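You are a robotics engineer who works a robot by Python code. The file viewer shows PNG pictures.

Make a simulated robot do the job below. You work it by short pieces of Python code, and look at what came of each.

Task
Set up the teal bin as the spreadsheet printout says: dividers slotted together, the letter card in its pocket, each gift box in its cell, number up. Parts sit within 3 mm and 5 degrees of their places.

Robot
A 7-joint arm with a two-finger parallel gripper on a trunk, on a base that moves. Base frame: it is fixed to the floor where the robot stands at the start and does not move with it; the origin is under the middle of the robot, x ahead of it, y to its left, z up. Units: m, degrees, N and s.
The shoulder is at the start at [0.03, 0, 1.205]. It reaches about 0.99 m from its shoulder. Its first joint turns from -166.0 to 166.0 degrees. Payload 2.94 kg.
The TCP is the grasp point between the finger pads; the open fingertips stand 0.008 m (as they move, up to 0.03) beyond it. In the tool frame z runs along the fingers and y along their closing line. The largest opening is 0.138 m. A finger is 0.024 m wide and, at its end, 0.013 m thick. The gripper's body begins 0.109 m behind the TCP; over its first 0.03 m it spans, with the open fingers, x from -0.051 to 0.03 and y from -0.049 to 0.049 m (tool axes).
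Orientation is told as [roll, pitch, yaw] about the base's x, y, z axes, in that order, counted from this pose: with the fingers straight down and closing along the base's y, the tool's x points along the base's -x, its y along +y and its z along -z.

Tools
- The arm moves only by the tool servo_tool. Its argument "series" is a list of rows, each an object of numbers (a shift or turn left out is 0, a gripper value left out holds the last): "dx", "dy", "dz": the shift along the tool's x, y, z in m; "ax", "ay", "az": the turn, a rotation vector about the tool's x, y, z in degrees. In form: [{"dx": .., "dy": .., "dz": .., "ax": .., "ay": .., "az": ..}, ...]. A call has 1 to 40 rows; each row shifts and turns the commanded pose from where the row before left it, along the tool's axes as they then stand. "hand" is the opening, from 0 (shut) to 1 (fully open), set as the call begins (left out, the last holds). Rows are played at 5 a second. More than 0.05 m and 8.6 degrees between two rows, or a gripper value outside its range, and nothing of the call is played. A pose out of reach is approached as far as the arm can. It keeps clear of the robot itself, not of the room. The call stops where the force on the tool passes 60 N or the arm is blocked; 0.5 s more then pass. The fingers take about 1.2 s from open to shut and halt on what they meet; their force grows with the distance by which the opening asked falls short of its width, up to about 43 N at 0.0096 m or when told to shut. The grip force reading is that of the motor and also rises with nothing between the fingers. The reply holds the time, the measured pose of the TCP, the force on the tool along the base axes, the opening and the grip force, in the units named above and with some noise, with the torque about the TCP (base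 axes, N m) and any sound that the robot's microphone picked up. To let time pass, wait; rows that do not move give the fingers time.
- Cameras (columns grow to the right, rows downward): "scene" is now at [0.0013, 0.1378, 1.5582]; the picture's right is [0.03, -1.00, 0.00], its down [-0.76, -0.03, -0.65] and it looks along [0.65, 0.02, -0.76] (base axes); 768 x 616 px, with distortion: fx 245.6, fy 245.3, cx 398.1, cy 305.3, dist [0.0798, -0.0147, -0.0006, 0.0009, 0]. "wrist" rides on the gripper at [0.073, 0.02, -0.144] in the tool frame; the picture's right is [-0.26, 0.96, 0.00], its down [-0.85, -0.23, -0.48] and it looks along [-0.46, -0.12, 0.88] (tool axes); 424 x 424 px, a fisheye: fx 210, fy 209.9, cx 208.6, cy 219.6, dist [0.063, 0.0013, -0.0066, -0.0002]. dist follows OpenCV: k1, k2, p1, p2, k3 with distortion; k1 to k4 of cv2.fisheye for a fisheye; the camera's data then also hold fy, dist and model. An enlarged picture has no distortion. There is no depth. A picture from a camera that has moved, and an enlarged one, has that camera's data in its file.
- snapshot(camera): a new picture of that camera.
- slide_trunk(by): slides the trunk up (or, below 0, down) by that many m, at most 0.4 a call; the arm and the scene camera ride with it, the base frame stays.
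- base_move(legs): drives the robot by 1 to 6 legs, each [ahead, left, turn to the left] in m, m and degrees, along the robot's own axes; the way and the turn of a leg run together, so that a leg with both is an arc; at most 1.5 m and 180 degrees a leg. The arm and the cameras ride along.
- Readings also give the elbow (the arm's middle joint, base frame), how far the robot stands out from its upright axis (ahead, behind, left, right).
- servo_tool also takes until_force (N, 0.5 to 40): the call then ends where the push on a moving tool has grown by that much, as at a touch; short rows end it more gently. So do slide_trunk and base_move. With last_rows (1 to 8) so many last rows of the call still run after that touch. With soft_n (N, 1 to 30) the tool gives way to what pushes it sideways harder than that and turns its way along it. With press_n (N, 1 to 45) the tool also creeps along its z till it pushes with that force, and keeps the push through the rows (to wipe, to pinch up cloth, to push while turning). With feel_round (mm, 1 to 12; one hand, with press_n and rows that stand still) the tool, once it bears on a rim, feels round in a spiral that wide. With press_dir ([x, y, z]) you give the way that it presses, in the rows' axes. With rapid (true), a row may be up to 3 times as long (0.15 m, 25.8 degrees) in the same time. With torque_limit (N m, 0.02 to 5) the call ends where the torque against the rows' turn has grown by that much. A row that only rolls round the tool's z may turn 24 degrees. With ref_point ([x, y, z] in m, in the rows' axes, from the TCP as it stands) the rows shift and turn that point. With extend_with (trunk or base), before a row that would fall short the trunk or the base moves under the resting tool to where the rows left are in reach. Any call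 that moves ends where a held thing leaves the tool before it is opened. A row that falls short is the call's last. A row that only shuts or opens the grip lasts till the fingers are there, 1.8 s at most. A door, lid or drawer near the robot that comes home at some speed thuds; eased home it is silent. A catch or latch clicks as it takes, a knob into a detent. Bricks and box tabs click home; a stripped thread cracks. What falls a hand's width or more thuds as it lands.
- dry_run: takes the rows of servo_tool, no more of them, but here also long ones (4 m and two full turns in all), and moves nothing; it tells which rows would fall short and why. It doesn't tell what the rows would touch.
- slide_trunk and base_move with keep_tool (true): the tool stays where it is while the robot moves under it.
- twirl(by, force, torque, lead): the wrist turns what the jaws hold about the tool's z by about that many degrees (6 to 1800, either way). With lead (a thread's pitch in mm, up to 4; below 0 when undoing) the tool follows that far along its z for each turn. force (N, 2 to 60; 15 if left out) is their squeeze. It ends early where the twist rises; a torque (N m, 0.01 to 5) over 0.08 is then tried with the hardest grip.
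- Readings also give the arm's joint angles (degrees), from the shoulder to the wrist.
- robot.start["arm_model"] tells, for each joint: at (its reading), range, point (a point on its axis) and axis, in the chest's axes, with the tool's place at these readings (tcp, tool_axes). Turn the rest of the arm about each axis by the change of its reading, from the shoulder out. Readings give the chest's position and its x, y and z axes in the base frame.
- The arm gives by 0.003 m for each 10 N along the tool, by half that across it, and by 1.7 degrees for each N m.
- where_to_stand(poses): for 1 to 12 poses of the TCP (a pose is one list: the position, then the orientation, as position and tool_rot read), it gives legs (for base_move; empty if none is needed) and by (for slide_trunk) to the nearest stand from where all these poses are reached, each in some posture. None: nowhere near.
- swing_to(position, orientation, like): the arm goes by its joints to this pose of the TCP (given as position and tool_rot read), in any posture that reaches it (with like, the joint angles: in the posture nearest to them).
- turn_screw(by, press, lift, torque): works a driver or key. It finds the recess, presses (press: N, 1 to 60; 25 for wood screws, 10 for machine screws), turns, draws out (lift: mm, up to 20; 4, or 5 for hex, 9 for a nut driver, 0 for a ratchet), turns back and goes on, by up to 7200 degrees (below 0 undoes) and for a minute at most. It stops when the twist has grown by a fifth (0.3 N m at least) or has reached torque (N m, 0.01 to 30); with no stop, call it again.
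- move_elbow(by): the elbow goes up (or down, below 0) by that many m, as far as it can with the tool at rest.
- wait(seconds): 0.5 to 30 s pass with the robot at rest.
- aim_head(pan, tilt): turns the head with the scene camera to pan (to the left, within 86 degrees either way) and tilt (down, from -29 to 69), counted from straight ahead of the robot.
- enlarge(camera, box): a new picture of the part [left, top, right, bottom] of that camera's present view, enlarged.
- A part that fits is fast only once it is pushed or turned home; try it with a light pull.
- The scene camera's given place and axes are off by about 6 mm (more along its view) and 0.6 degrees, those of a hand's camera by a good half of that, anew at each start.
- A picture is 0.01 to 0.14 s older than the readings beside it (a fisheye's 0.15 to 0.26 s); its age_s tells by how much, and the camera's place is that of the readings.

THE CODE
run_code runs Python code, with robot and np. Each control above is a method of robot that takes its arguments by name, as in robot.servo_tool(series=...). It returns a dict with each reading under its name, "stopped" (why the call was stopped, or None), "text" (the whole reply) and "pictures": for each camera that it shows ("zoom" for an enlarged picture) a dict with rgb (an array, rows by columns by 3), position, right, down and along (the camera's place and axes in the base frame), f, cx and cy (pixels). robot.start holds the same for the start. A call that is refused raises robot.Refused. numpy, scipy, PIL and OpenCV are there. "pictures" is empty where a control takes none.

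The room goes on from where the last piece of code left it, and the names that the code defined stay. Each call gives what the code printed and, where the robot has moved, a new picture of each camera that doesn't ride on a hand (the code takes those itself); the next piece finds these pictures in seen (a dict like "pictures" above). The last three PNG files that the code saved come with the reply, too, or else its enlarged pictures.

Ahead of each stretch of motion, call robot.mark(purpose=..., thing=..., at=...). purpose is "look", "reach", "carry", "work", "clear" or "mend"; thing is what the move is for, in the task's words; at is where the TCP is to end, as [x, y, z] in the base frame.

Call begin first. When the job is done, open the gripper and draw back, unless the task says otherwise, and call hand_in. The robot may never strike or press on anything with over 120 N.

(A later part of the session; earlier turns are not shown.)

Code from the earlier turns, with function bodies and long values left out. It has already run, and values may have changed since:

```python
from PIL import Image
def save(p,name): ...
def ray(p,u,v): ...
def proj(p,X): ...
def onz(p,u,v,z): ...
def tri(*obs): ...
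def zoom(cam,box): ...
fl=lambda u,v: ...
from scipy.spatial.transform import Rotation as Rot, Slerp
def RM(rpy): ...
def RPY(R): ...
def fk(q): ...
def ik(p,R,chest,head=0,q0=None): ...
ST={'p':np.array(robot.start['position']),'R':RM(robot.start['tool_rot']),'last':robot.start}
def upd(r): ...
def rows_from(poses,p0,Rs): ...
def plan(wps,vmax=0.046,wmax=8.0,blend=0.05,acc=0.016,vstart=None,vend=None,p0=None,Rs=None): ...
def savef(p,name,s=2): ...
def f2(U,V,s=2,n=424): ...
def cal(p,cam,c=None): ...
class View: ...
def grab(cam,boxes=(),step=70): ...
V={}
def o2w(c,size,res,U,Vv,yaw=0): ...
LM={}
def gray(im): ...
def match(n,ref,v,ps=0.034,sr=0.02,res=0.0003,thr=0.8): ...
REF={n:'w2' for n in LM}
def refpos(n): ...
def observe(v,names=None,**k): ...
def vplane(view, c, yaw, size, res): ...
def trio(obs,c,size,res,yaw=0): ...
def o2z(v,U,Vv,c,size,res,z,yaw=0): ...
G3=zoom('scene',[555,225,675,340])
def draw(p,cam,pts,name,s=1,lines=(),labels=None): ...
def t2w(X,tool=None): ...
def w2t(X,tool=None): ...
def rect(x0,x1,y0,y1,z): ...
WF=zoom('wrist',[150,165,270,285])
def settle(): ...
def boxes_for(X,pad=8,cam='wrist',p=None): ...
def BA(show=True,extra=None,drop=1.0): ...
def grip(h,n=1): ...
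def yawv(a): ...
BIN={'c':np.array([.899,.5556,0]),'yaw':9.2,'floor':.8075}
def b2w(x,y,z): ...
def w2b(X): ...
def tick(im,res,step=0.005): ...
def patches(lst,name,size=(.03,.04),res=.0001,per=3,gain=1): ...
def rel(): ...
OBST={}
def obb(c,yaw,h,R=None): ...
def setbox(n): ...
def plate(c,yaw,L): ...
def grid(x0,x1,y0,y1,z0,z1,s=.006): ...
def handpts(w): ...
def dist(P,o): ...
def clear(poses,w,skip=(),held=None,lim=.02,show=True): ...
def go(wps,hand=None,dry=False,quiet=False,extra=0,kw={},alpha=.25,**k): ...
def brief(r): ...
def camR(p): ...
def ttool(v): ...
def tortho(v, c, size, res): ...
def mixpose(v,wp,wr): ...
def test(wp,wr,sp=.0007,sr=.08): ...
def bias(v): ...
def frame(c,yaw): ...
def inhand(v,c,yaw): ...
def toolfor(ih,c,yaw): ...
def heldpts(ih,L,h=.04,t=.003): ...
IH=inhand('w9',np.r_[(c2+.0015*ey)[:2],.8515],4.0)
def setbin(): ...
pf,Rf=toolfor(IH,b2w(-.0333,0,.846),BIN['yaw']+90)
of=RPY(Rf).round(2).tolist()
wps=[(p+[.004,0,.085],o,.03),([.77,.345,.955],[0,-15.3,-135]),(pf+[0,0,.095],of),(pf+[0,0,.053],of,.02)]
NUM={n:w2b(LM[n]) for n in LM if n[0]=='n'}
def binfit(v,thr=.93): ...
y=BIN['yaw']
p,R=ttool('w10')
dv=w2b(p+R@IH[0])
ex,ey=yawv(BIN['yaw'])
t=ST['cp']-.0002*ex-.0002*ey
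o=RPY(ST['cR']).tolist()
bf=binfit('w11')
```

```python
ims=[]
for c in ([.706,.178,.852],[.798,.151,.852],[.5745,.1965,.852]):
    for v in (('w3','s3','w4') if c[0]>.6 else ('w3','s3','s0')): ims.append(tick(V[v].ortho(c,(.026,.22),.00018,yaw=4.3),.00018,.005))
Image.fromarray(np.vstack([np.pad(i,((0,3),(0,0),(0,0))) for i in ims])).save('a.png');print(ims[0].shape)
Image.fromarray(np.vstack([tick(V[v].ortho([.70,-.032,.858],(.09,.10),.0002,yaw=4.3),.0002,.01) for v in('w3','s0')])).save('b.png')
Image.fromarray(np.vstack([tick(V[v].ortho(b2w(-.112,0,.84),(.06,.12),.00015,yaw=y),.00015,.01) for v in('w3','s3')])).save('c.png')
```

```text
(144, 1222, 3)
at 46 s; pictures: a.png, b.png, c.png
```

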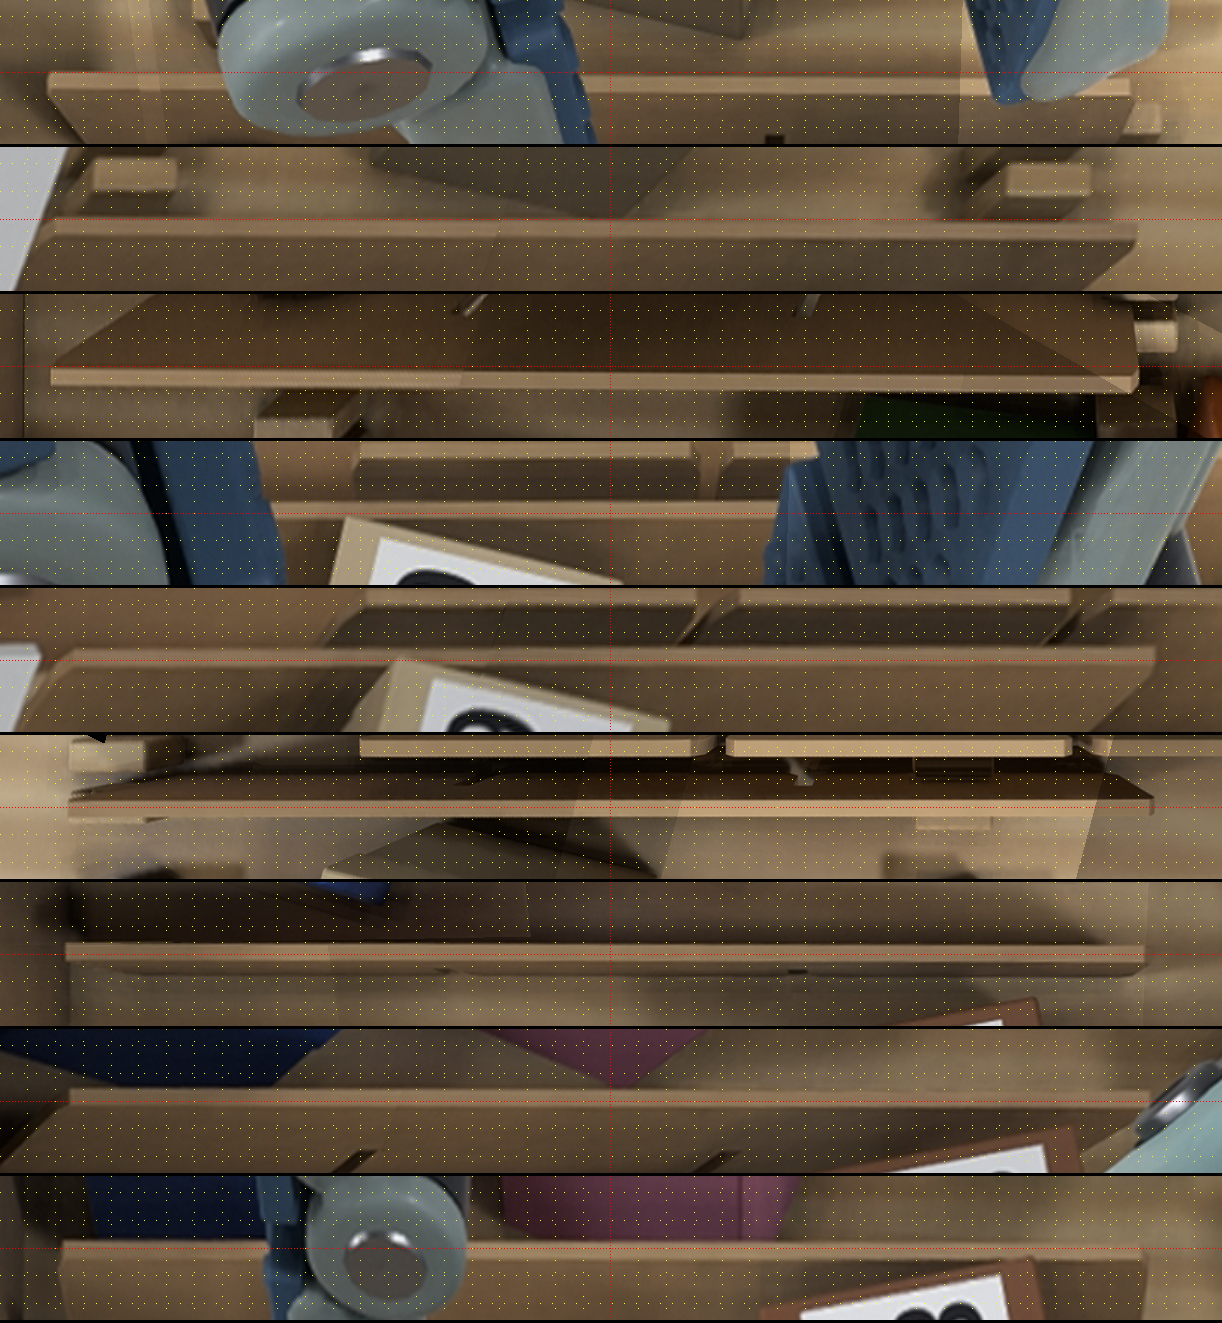

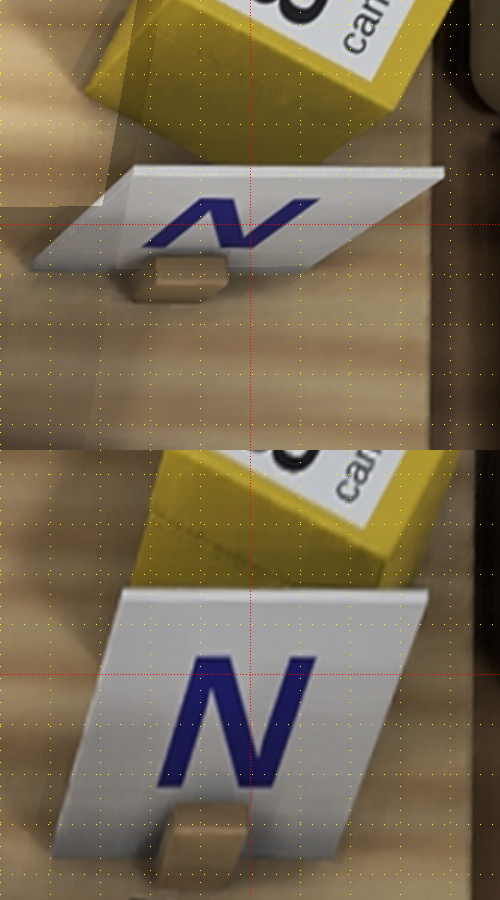

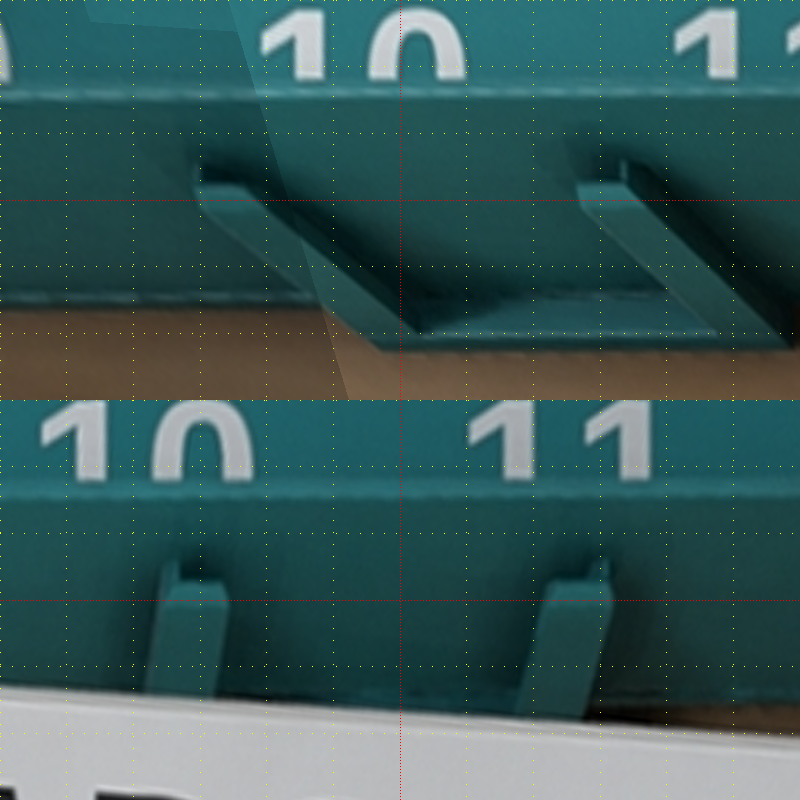

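```python
SH={'shortM':([.7038,.1811],3.95),'shortB':([.7984,.151],4.3),'shortF':([.5747,.1973],4.15)}
for n,(c,a_) in SH.items(): OBST[n]=plate(c,a_+90,.1945)
for k,x in (('longN',-.0333),('longF',.0333)): OBST[k]=obb(b2w(x,0,.826),BIN['yaw'],[.0015,.1306,.02])
g=np.r_[SH['shortM'][0],.862];p=ST['cp'];o=RPY(ST['cR']).tolist()
wps=[(p+[0,0,.075],o,.03),(g+[0,0,.08],-86.05),(g+[0,0,.045],-86.05,.02)]
ps=go(wps,dry=True,blend=.04);c=clear(ps+[(g,RM([0,0,-86.05]))],.02,lim=.03)
if min(d for k,(d,i) in c.items() if k[1] not in('longN','shortM'))>6:
    robot.mark(purpose='clear',thing='long divider seated in the near ribs',at=(p+[0,0,.075]).tolist())
    grip(0.14)
    robot.mark(purpose='reach',thing='short divider (middle of the rack)',at=g.tolist())
    go(wps,blend=.04);brief(settle());print(ST['last']['joint angles'])
    V['w12']=grab('wrist',[[130,40,260,300]],step=80);save(V['w12'].tiles[0],'a.png')
    V['s12']=grab('scene',[[362,265,452,330]],step=90);save(V['s12'].tiles[1],'c.png');print(bias('w12'))
    Image.fromarray(tick(V['w12'].ortho([g[0],g[1],.852],(.04,.22),.00018,yaw=3.95),.00018,.005)).save('b.png')
```

```text
15 rows every row is in reach
clear mm [(('fing', '819'), (np.float64(-4.1), 15)), (('fing', 'longN'), (np.float64(7.9), 0)), (('fing', 'shortM'), (np.float64(8.5), 15)), (('fing', '823'), (np.float64(19.0), 15)), (('fing', '821'), (np.float64(25.4), 15))] of 16
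at 46 s; pictures: scene
```

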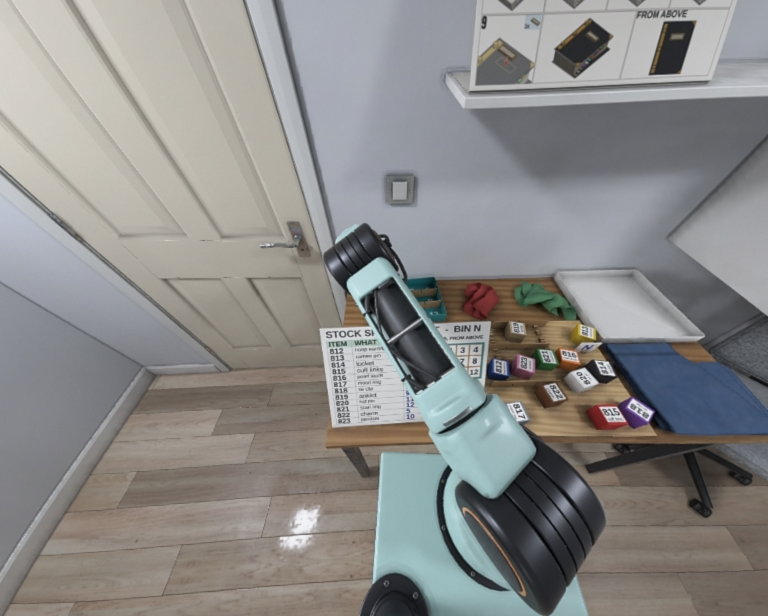

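```python
for n,(c,a_) in SH.items():
    ex,ey=yawv(a_);print(n)
    for s in (-.075,-.065,-.055,-.015,0,.015,.055,.065,.075):
        for yw in (a_-90,a_+90):
            g=np.r_[c,.863]+s*ey;cl=clear([(g,RM([0,0,yw])),(g+[0,0,.04],RM([0,0,yw])),(g+[0,0,.08],RM([0,0,yw]))],.018,skip=(n,),lim=.05,show=False)
            k=min(cl,key=cl.get);print('  ',s,round(yw),k,cl[k][0],end=';')
        print()
```

```text
shortM
   -0.075 -86 ('fing', '821') -1.0;   -0.075 94 ('fing', '821') -1.0;
   -0.065 -86 ('fing', '821') -2.0;   -0.065 94 ('fing', '821') -2.0;
   -0.055 -86 ('fing', '821') -2.3;   -0.055 94 ('fing', '821') -2.3;
   -0.015 -86 ('fing', '819') -4.7;   -0.015 94 ('fing', '819') -4.7;
   0 -86 ('fing', '819') -3.1;   0 94 ('fing', '819') -3.1;
   0.015 -86 ('fing', '819') -0.2;   0.015 94 ('fing', '819') -0.2;
   0.055 -86 ('fing', '819') 19.9;   0.055 94 ('fing', '819') 19.9;
   0.065 -86 ('fing', '823') 28.1;   0.065 94 ('fing', '823') 28.1;
   0.075 -86 ('fing', '812') 29.5;   0.075 94 ('fing', '812') 29.5;
shortB
   -0.075 -86 ('fing', 'green') 7.7;   -0.075 94 ('fing', 'green') 7.7;
   -0.065 -86 ('fing', 'green') 8.3;   -0.065 94 ('fing', 'green') 8.3;
   -0.055 -86 ('fing', 'green') 8.9;   -0.055 94 ('fing', 'green') 8.9;
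   -0.015 -86 ('fing', '819') -2.8;   -0.015 94 ('fing', '819') -2.8;
   0 -86 ('fing', '819') -9.7;   0 94 ('fing', '819') -9.7;
   0.015 -86 ('fing', '819') -9.7;   0.015 94 ('fing', '819') -9.7;
   0.055 -86 ('fing', '819') -9.7;   0.055 94 ('fing', '819') -9.7;
   0.065 -86 ('fing', '819') -1.2;   0.065 94 ('fing', '819') -1.2;
   0.075 -86 ('fing', 'red') 7.1;   0.075 94 ('fing', 'red') 7.1;
shortF
   -0.075 -86 ('fing', '822') -11.1;   -0.075 94 ('fing', '822') -11.1;
   -0.065 -86 ('fing', '822') -11.3;   -0.065 94 ('fing', '822') -11.3;
   -0.055 -86 ('fing', '822') -11.4;   -0.055 94 ('fing', '822') -11.4;
   -0.015 -86 ('fing', '823') -8.6;   -0.015 94 ('fing', '823') -8.6;
   0 -86 ('fing', '823') -7.0;   0 94 ('fing', '823') -7.0;
   0.015 -86 ('fing', '823') -1.5;   0.015 94 ('fing', '823') -1.5;
   0.055 -86 ('fing', '812') -8.0;   0.055 94 ('fing', '812') -8.0;
   0.065 -86 ('fing', '812') -7.8;   0.065 94 ('fing', '812') -7.8;
   0.075 -86 ('fing', '812') -5.6;   0.075 94 ('fing', '812') -5.6;
at 46 s; pictures: none, as the robot has not moved
```

```python
def tside(v,x,c,size,res):
    n0,n1=int(round(size[0]/res)),int(round(size[1]/res));i,j=np.meshgrid(np.arange(n0)-(n0-1)/2,np.arange(n1)-(n1-1)/2,indexing='ij')
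    X=np.stack([x+0*i,c[0]+j*res,c[1]+i*res],-1);p,R=ttool(v);return V[v].sample(X@R.T+p)
ims=[tick(tside(v,x,(0,-.005),(.09,.09),.00015),.00015) for v,x in(('w4',.012),('w4',.015))]
Image.fromarray(np.hstack(ims)).save('a.png')
# hub centres from the scene and wrist views of the same pose
pG=cal(G3,'scene');pW=cal(WF,'wrist');s14=lambda U,Vv:((U+.5)/1.4-.5,(Vv+.5)/1.4-.5);s2=lambda U,Vv:((U+.5)/2-.5,(Vv+.5)/2-.5)
t3=ttool('w3');pW3=V['w3'].cam0()
for nm,a_,b_ in [('distal hub +y',(348,716),(632,229)),('mid hub +y',(426,637),(715,428)),('distal hub -y',(503,672),(89,361))]:
    u=proj(V['w3'].tiles[0],np.sum(ray(WF,*s2(*b_)),0)@np.eye(3)+0)[0] if False else None
    o_,d_=ray(WF,*s2(*b_));dc=camR(WF).T@d_;d3=camR(pW3)@dc;uv=proj(pW3,pW3['position']+d3)[0]
    X,e=tri((pG,*s14(*a_)),(pW3,*uv));print(nm,w2t(X,t3),e)
```

```text
distal hub +y [[ 0.014   0.0295 -0.0137]] [0.001, 0.001]
mid hub +y [[ 0.0143  0.0304 -0.0522]] [0.0002, 0.0002]
distal hub -y [[ 0.0147 -0.0276 -0.0143]] [0.0004, 0.0004]
at 46 s; pictures: a.png
```

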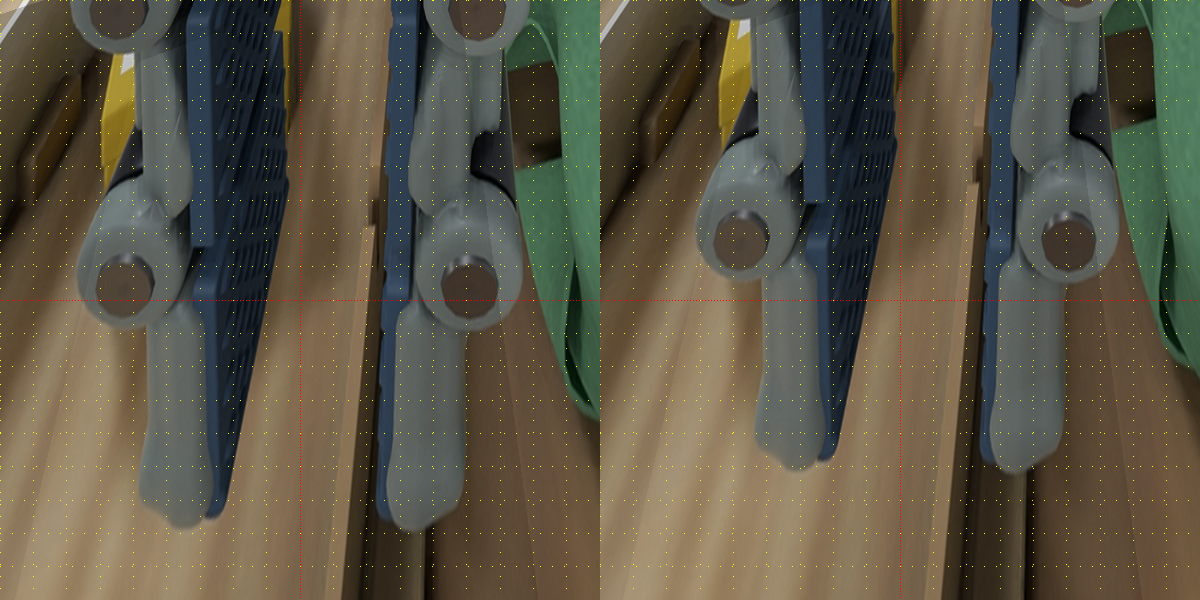

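```python
def tipz(w): return 0.0285
def handpts(w):
    h=w/2;a=np.linspace(0,2*np.pi,16,endpoint=False)
    cyl=lambda yy,z,r:np.vstack([np.stack([x+0*a,yy+r*np.cos(a),z+r*np.sin(a)],1) for x in(-.015,-.007,0,.007,.015)])
    F=[grid(-.0125,.012,h,h+.0132,-.008,tipz(w),.003),cyl(h+.0135,-.014,.0078),grid(-.012,.012,h,h+.018,-.045,-.02),cyl(h+.015,-.052,.0085)]
    for t in np.linspace(0,1,7): yy=(h+.022)*(1-t)+.046*t;F.append(grid(-.014,.014,yy-.015,yy,-.055-.054*t,-.056-.054*t,.01))
    F=np.vstack(F);F=np.vstack([F,F*[1,-1,1]])
    a=np.linspace(0,2*np.pi,24,endpoint=False)
    Wr=np.vstack([np.stack([r*np.cos(a),r*np.sin(a),z+0*a],1) for z,r in[(-.18,.045),(-.2,.047),(-.22,.055),(-.245,.068),(-.272,.072),(-.3,.068),(-.33,.04)]])
    return {'fing':F,'body':np.vstack([grid(-.051,.03,-.049,.049,-.175,-.109,.01),grid(.03,.103,0,.045,-.178,-.135,.01),Wr])}
for n,(c,a_) in SH.items():
    ex,ey=yawv(a_);print(n)
    for s in (-.075,-.065,-.055,-.016,0,.008,.016,.055,.065,.075):
        yw=a_-90;g=np.r_[c,.865]+s*ey;cl=clear([(g,RM([0,0,yw])),(g+[0,0,.04],RM([0,0,yw]))],.014,skip=(n,),lim=.05,show=False)
        k=min(cl,key=cl.get);print('  ',s,k[1],cl[k][0],end=';')
    print()
```

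```text
shortM
   -0.075 821 8.1;   -0.065 821 7.1;   -0.055 821 6.1;   -0.016 819 3.1;   0 819 6.2;   0.008 819 7.8;   0.016 819 9.1;   0.055 819 23.4;   0.065 823 31.9;   0.075 812 35.7;
shortB
   -0.075 green 14.9;   -0.065 green 15.6;   -0.055 green 16.4;   -0.016 819 1.3;   0 819 -3.0;   0.008 819 -4.7;   0.016 819 -6.3;   0.055 819 -5.8;   0.065 819 4.0;   0.075 819 12.8;
shortF
   -0.075 822 -9.9;   -0.065 822 -9.5;   -0.055 822 -9.7;   -0.016 823 -1.7;   0 823 2.4;   0.008 823 5.4;   0.016 823 8.3;   0.055 812 -6.4;   0.065 812 -6.6;   0.075 812 -4.0;
at 46 s; pictures: none, as the robot has not moved
```

```python
def reach_short(n,s,vn,thing,prev):
    c,a_=SH[n];ex,ey=yawv(a_);g=np.r_[c,.864]+s*ey;p=ST['cp'];o=RPY(ST['cR']).tolist()
    wps=[(p+[0,0,.07],o,.03),(g+[0,0,.075],a_-90),(g+[0,0,.04],a_-90,.02)]
    ps=go(wps,dry=True,blend=.04);cl=clear(ps,.015,lim=.02)
    assert min([d for k,(d,i) in cl.items()]+[9])>3.5
    robot.mark(purpose='clear',thing=prev,at=(p+[0,0,.07]).tolist())
    grip(0.105)
    robot.mark(purpose='reach',thing=thing,at=g.tolist())
    go(wps,blend=.04);brief(settle());print(ST['last']['joint angles'])
    V['w'+vn]=grab('wrist',[[130,20,260,300]],step=80);save(V['w'+vn].tiles[0],'a.png')
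    V['s'+vn]=grab('scene',[[362,265,452,330]],step=90);save(V['s'+vn].tiles[1],'c.png');print(bias('w'+vn))
    Image.fromarray(tick(V['w'+vn].ortho([c[0],c[1],.852],(.04,.22),.00018,yaw=a_),.00018,.005)).save('b.png')
reach_short('shortM',.012,'12','short divider (middle of the rack)','long divider seated in the near ribs')
```

```text
15 rows every row is in reach
clear mm [(('fing', 'longN'), (np.float64(5.4), 0)), (('fing', '819'), (np.float64(13.5), 14))] of 15
t 47.0 pos [0.8588, 0.6129, 0.8572] rot [0.1, -15.4, -81.0] F [0.25, -0.13, 0.15] T [0.02, -0.02, 0.0] w 0.014 g 0.1 stop 
t 50.4 pos [0.7041, 0.1939, 0.9022] rot [-0.4, 0.1, -85.9] F [0.5, -0.9, -0.6] T [0.02, -0.02, 0.01] w 0.014 g 0.2 stop 
   err mm [ 1.1  0.8 -1.8] deg [0.07 0.41 0.15] rows 15
t 50.9 pos [0.704, 0.1939, 0.9024] rot [-0.3, 0.0, -85.9] F [-0.34, -0.14, 0.0] T [0.01, 0.02, 0.0] w 0.014 g 0.0 stop 
[14.8, 44.8, -18.7, 102.4, 22.0, 36.7, 39.5]
(array([-0.    ,  0.0002, -0.0007]), array([-0.1488,  0.036 , -0.1006]))
at 51 s; pictures: scene, a.png, c.png, b.png
```

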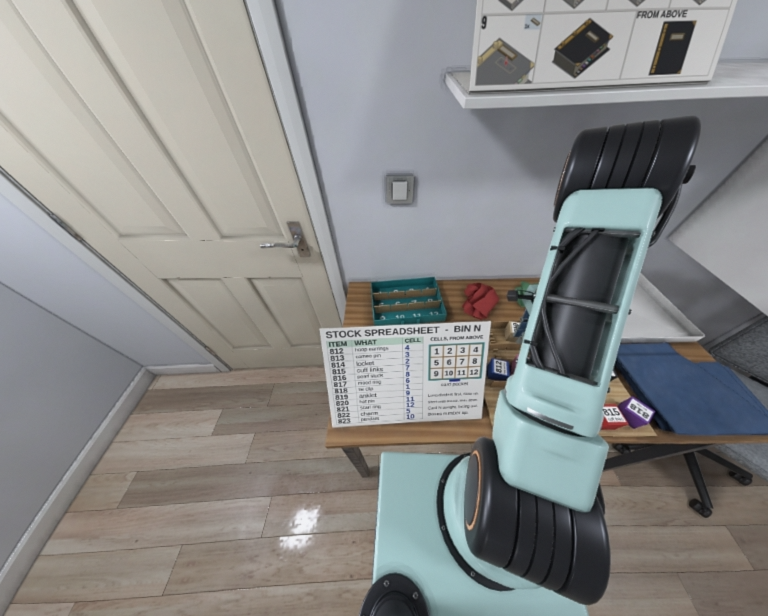

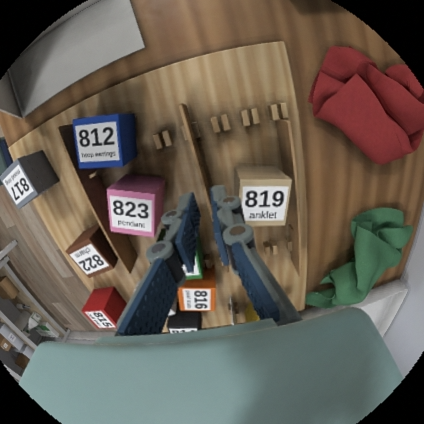

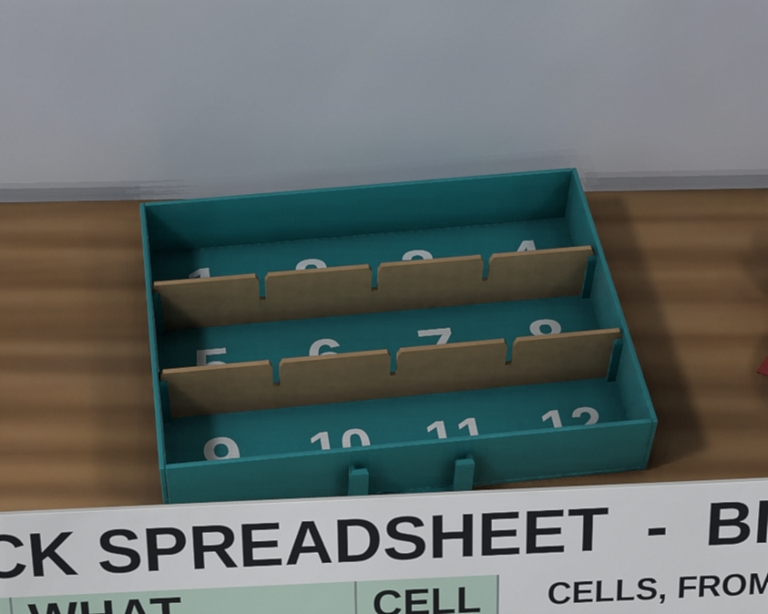

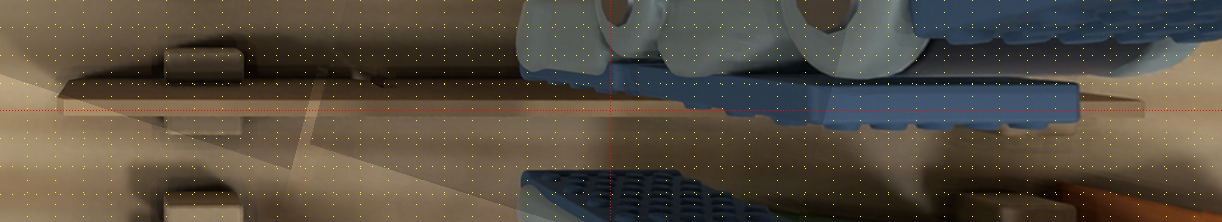

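```python
def pinch_short(n,s,vh,vn,dx,dy,dyaw=0,z=.864):
    c,a_=SH[n];ex,ey=yawv(a_);c=np.r_[c,0]+dx*ex+dy*ey;SH[n]=(c[:2].tolist(),a_+dyaw);a_+=dyaw
    g=c+s*ey+[0,0,z]+bias(vh)[0]*[1,1,0]
    go([(g+[0,0,.022],a_-90,.012),(g,a_-90,.01)],blend=.008,extra=1)
    grip(0);brief(settle())
    V[vn]=grab('wrist',[[130,20,260,310]],step=80);save(V[vn].tiles[0],'a.png');print(bias(vn))
    Image.fromarray(tick(V[vn].ortho([c[0],c[1],.852],(.04,.22),.00018,yaw=a_),.00018,.005)).save('b.png')
pinch_short('shortM',.011,'w12','w13',.0004,.0011)
def slots(v):
    Image.fromarray(tick(V[v].ortho(b2w(0,0,.846),(.10,.28),.0002,yaw=BIN['yaw']),.0002,.01)).save('c.png')
slots('s12');binfit('s12',thr=.8)
```

```text
t 52.1 pos [0.7024, 0.1926, 0.863] rot [-0.1, 0.0, -86.0] F [-0.1, -0.4, 0.0] T [0.02, 0.02, 0.01] w 0.014 g 0.0 stop 
   err mm [-1.  -0.8 -1. ] deg [-0.01  0.1   0.05] rows 5
t 52.9 pos [0.7025, 0.1936, 0.8628] rot [-0.2, 0.0, -86.2] F [-0.38, -0.14, 0.28] T [0.01, 0.08, -0.04] w 0.0028 g 39.2 stop 
t 53.4 pos [0.7025, 0.1936, 0.8628] rot [-0.2, 0.0, -86.2] F [-1.28, -0.28, 0.17] T [-0.04, 0.03, -0.03] w 0.0028 g 39.5 stop 
(array([-0.0015,  0.0002, -0.0005]), array([-0.0881,  0.1207, -0.0509]))
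s12 too few 0
at 53 s; pictures: scene, a.png, b.png, c.png
```

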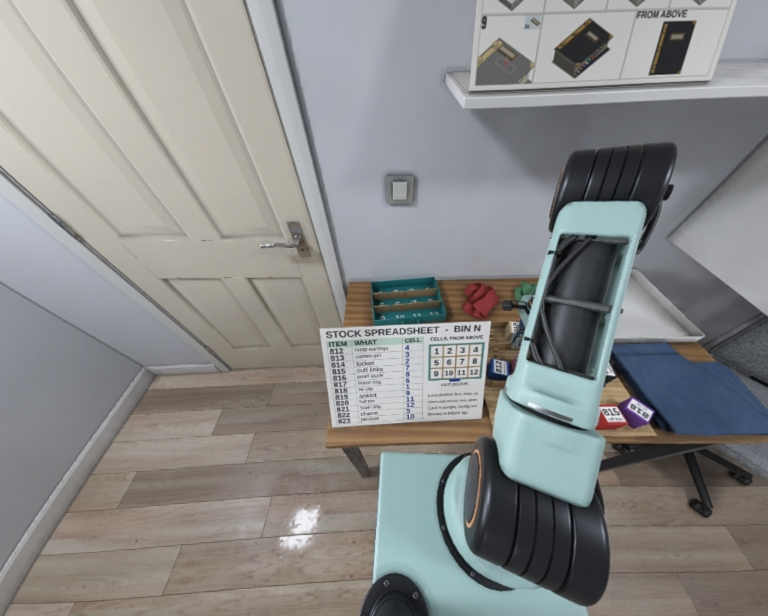

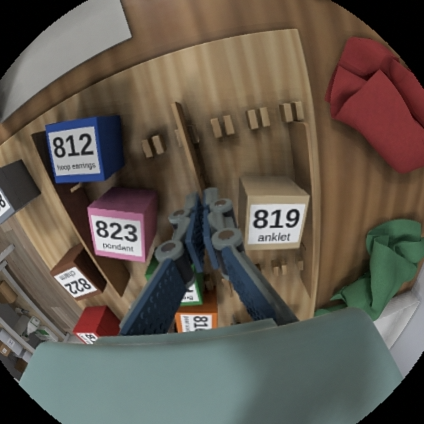

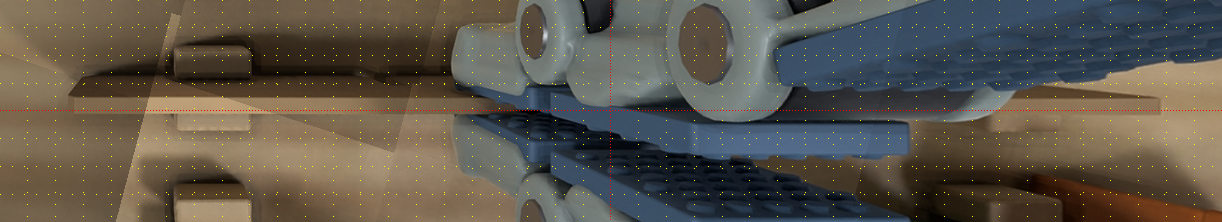

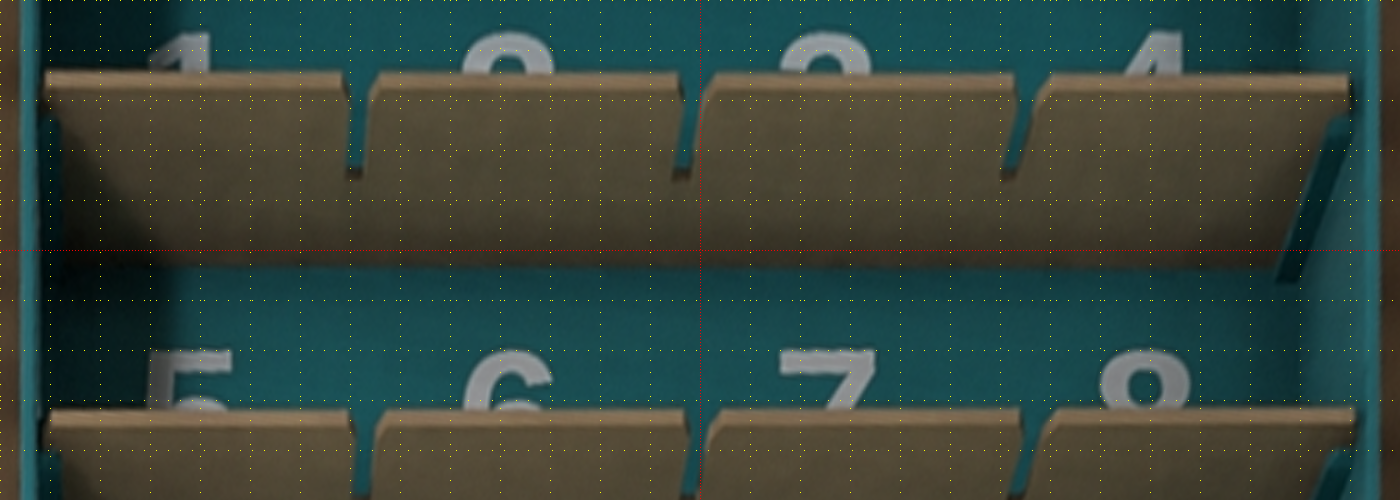

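```python
def carry_short(n,vg,dx,dy,col,vn,thing):
    global IH,pf,of
    c,a_=SH[n];ex,ey=yawv(a_);IH=inhand(vg,np.r_[c,.8525]+dx*ex+dy*ey,a_+90);print('in hand',IH[0]);OBST.pop(n,None)
    pf,Rf=toolfor(IH,b2w(0,col,.846),BIN['yaw']+180);of=RPY(Rf).round(2).tolist();print(pf,of)
    p=ST['cp'];o=RPY(ST['cR']).tolist();wps=[(p+[0,0,.085],o,.03)]+VIA+[(pf+[0,0,.09],of),(pf+[0,0,.05],of,.02)]
    ps=go(wps,dry=True,blend=.035);cl=clear(ps[1:],.003,held=heldpts(IH,.1945),lim=.025)
    assert min([d for k,(d,i) in cl.items() if i>2]+[9])>7
    robot.mark(purpose='carry',thing=thing,at=pf.tolist())
    go(wps,blend=.035);brief(settle());print(ST['last']['joint angles']);look_short(vn,col)
def look_short(vn,col):
    global dv
    V['w'+vn]=grab('wrist',[[110,60,300,320]],step=80);save(V['w'+vn].tiles[0],'a.png')
    V['s'+vn]=grab('scene',[[362,265,452,330]],step=90);save(V['s'+vn].tiles[1],'c.png');print(bias('w'+vn))
    p,R=ttool('w'+vn);dv=w2b(p+R@IH[0]);print('div',dv,(Rot.from_matrix(R@IH[1]).as_euler('xyz',degrees=True)-[0,0,BIN['yaw']-180]).round(2))
    w='w'+vn;s='s'+vn;y=BIN['yaw']
    patches([(w,b2w(-.0972,col,dv[2]),y),(w,b2w(.0972,col,dv[2]),y),(s,b2w(-.0972,col,dv[2]),y),
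      (w,b2w(-.0333,col+.0667*(1 if col<.03 else -1),.846),y),(w,b2w(.0333,col+.0667*(1 if col<.03 else -1),.846),y),(w,b2w(-.0333,col,.846),y),
      (w,b2w(-.1,col,.8465),y),(w,b2w(.1,col+.06,.8465),y),(s,b2w(-.0333,col,.846),y)],'b.png',gain=1.4)
VIA=[]
carry_short('shortM','w13',.0009,-.0012,-.0001,'14','short divider across the middle slots of the long dividers')
```

```text
in hand [-0.0123  0.0003  0.0108]
[0.8906 0.5531 0.8568] [-0.07, 0.08, 8.96]
18 rows every row is in reach
clear mm [(('held', 'binN'), (np.float64(9.6), 16)), (('held', 'binF'), (np.float64(9.6), 16)), (('held', 'longN'), (np.float64(10.0), 16)), (('held', 'longF'), (np.float64(10.0), 16)), (('fing', '819'), (np.float64(15.3), 0)), (('held', '819'), (np.float64(21.3), 0))] of 17
t 57.5 pos [0.8899, 0.5524, 0.9064] rot [0.1, -0.3, 9.1] F [-0.3, 1.0, 0.4] T [-0.02, 0.0, 0.0] w 0.0028 g 39.3 stop 
   err mm [-0.7 -0.7 -0.4] deg [ 0.23 -0.35  0.14] rows 18
t 58.0 pos [0.8899, 0.5522, 0.9065] rot [0.1, -0.3, 9.0] F [-0.07, -0.02, 0.23] T [0.02, 0.04, 0.0] w 0.0028 g 40.0 stop 
[-9.6, 59.6, 1.9, 66.4, -1.8, 53.7, 2.7]
(array([-0.0005, -0.0014, -0.0007]), array([-0.0336,  0.0339, -0.11  ]))
div [0.     0.0005 0.8965] [-0.2   0.42  0.15]
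at 58 s; pictures: scene, a.png, c.png, b.png
```

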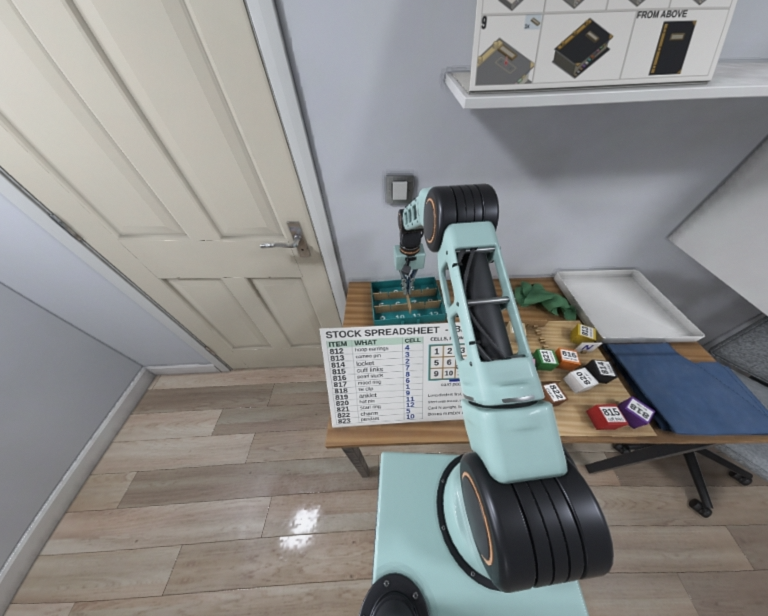

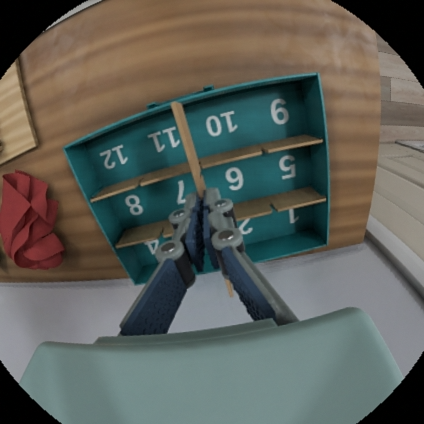

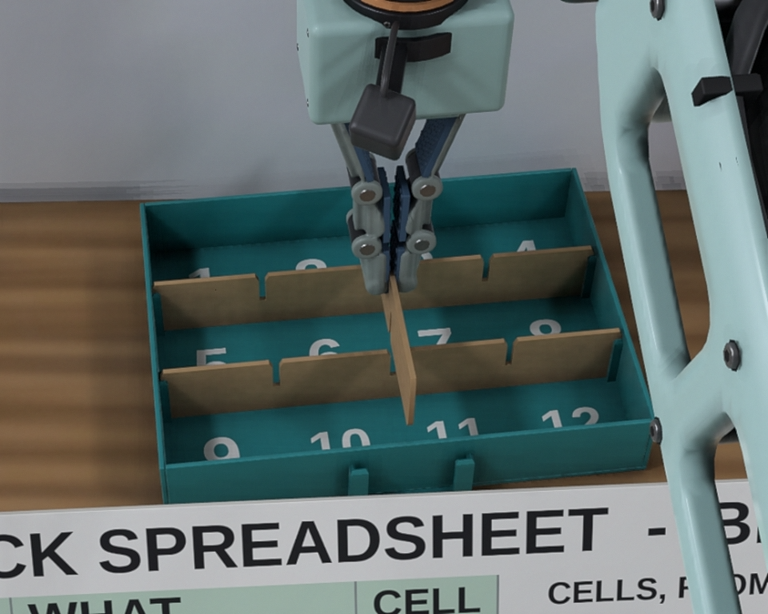

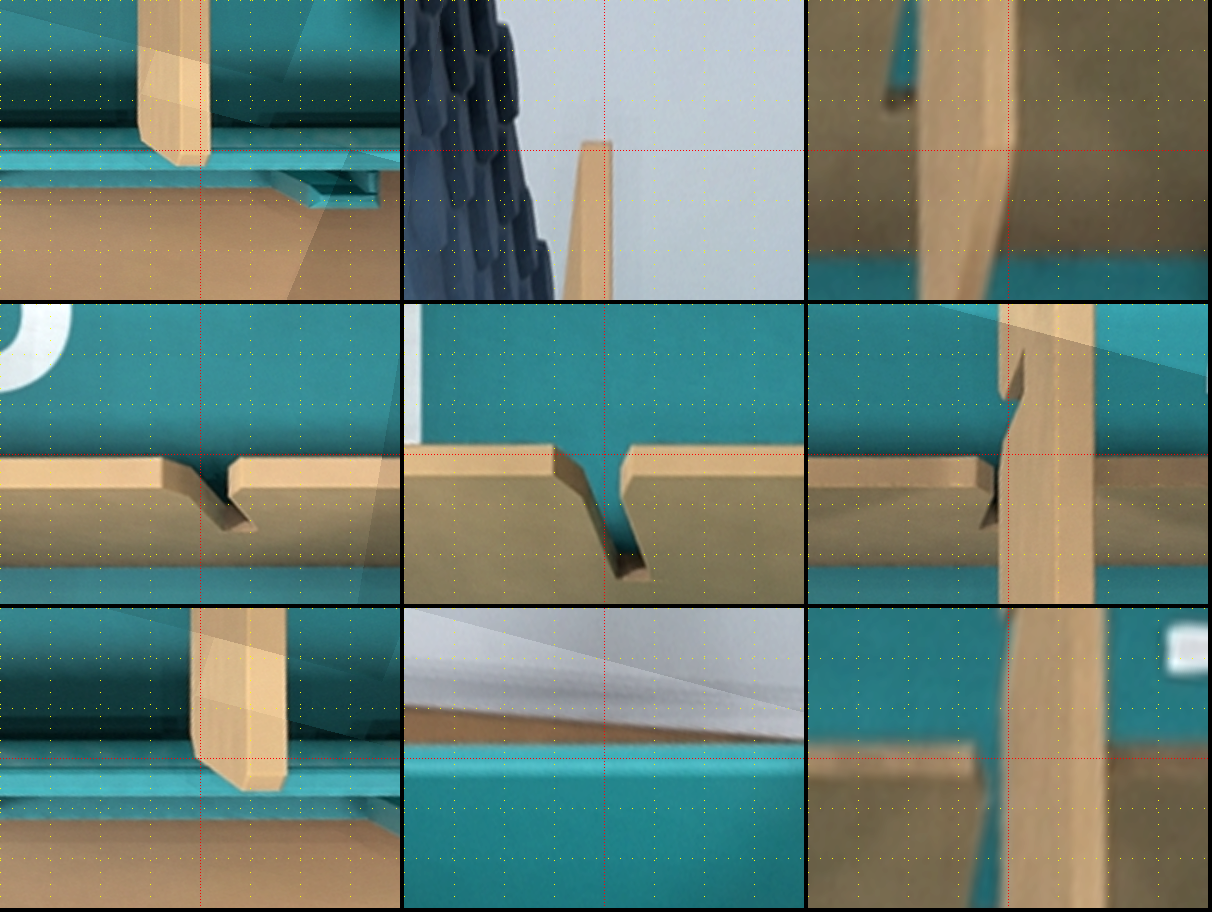

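```python
def lower(dx,dy,zend,dyaw=0,f=5,use=.5):
    # correction against the measured pose; part of the present tracking error is expected to fade
    ex,ey=yawv(BIN['yaw']);e=(ST['p']-ST['cp'])*[1,1,0]
    t=ST['cp']+use*e+dx*ex+dy*ey;o=RPY(ST['cR'])+[0,0,dyaw];z=ST['cp'][2]
    r=go([([t[0],t[1],z-.005],o.tolist(),.004),([t[0],t[1],zend],o.tolist(),.005)],blend=.002,kw=dict(until_force=f));print(rel(),'expected z',round(pf[2],4));return r
print(rel(),w2b(ST['cp']))
lower(-.0014,-.0001,pf[2]-.005);brief(settle());look_short('15',0)
```

```text
(array([-13.1,  -1.1, 906.5]), array([ 0.1, -0.3,  9. ])) [-0.0125 -0.0005  0.9067]
t 61.0 pos [0.8895, 0.5512, 0.8573] rot [-0.1, 0.1, 9.0] F [0.2, -0.3, 0.5] T [0.01, 0.0, -0.03] w 0.0028 g 39.7 stop stopped in row 12: the force on the tool changed by as much as was ask
   err mm [ 0.7 -1.1  0. ] deg [-0.09  0.1   0.  ] rows 12
(array([-13.7,  -2.1, 857.3]), array([-0.1,  0.1,  9. ])) expected z 0.8568
t 61.6 pos [0.8895, 0.5512, 0.8573] rot [-0.1, 0.1, 9.0] F [0.49, -0.1, 0.19] T [0.02, 0.01, -0.02] w 0.0028 g 39.6 stop 
(array([-0.0012, -0.0001,  0.0008]), array([ 0.2212,  0.0054, -0.1569]))
div [-0.0002 -0.0019  0.8456] [ 0.25 -0.05  0.19]
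at 62 s; pictures: scene, a.png, c.png, b.png
```

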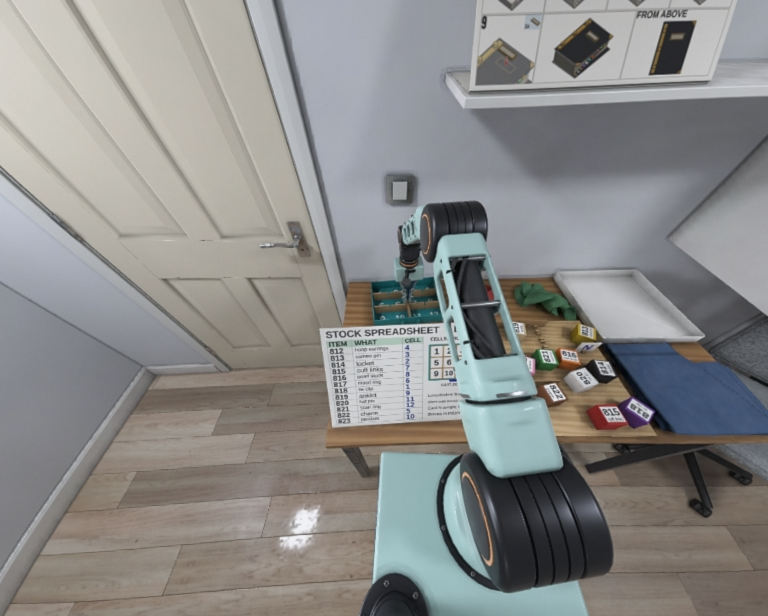

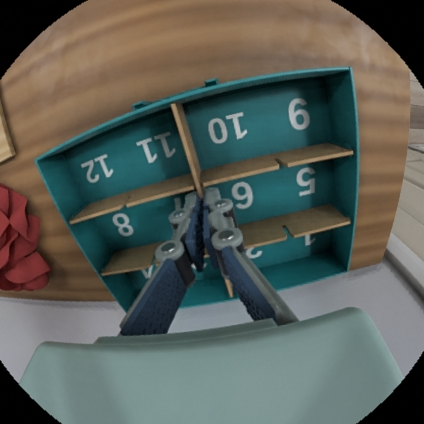

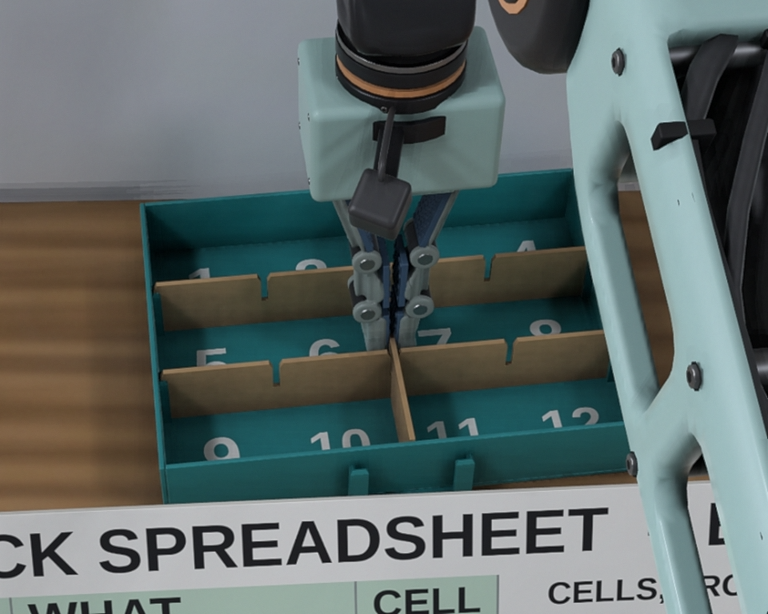

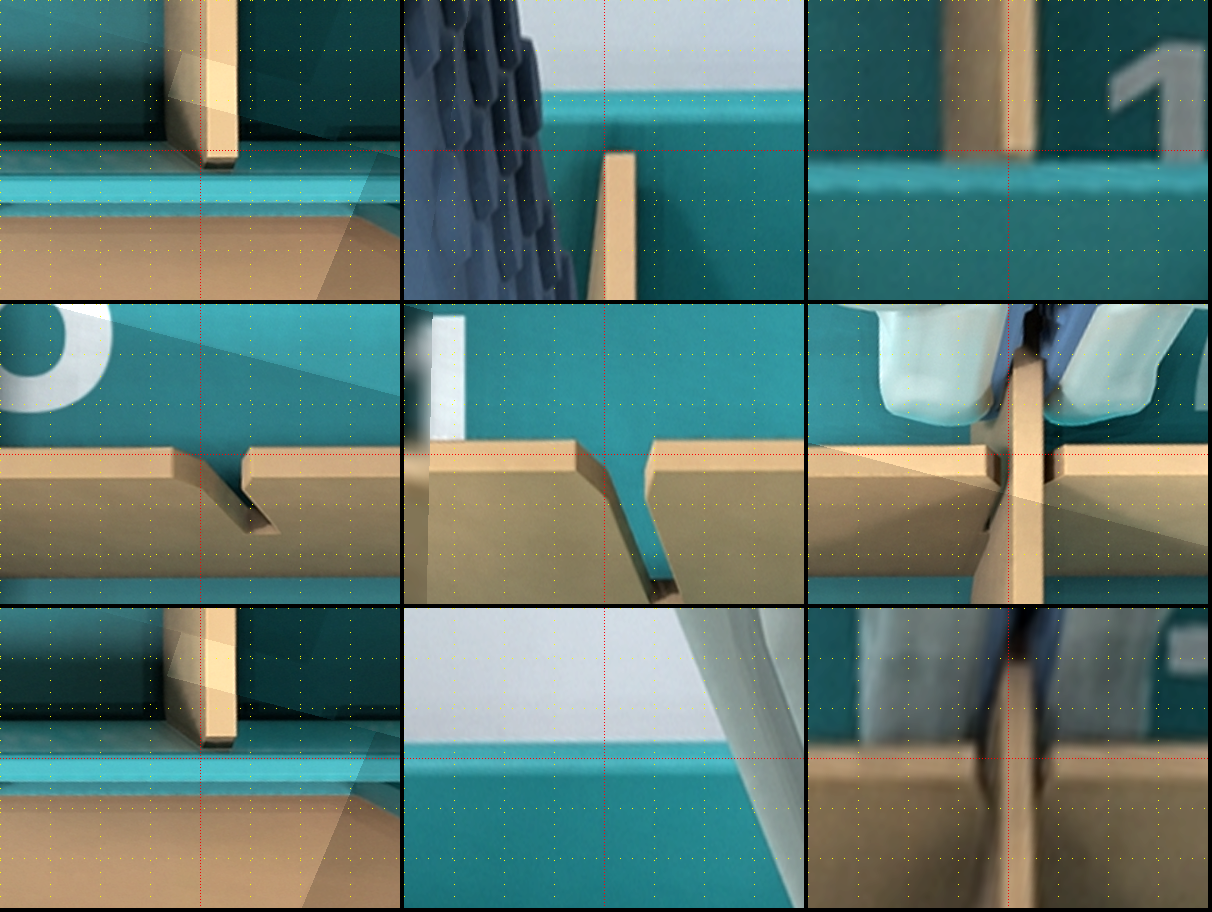

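```python
OBST['s_mid']=obb(b2w(0,-.001,.826),BIN['yaw'],[.0972,.0015,.02])
reach_short('shortB',.074,'16','short divider (back of the rack)','short divider seated in the middle slots')
```

```text
17 rows every row is in reach
clear mm [(('fing', 'longN'), (np.float64(5.7), 0)), (('fing', 's_mid'), (np.float64(5.8), 0)), (('fing', '819'), (np.float64(16.7), 16))] of 17
t 62.1 pos [0.8894, 0.5512, 0.8572] rot [-0.1, 0.1, 9.0] F [0.34, 0.19, -0.06] T [0.0, -0.01, -0.03] w 0.0138 g 0.1 stop 
t 65.9 pos [0.7923, 0.2252, 0.9017] rot [-0.2, 0.0, -85.7] F [0.2, -0.3, 0.8] T [-0.03, 0.01, -0.03] w 0.0138 g 0.1 stop 
   err mm [-0.6  0.4 -2.3] deg [-0.01  0.2   0.  ] rows 17
t 66.4 pos [0.7922, 0.2254, 0.9022] rot [-0.1, -0.1, -85.6] F [0.33, 0.25, -0.32] T [0.01, 0.01, -0.01] w 0.0138 g 0.0 stop 
[9.3, 52.0, -18.6, 86.5, 20.7, 44.9, 49.8]
(array([ 0.0008, -0.0008, -0.0007]), array([-0.0246,  0.0252,  0.0075]))
at 66 s; pictures: scene, a.png, c.png, b.png
```

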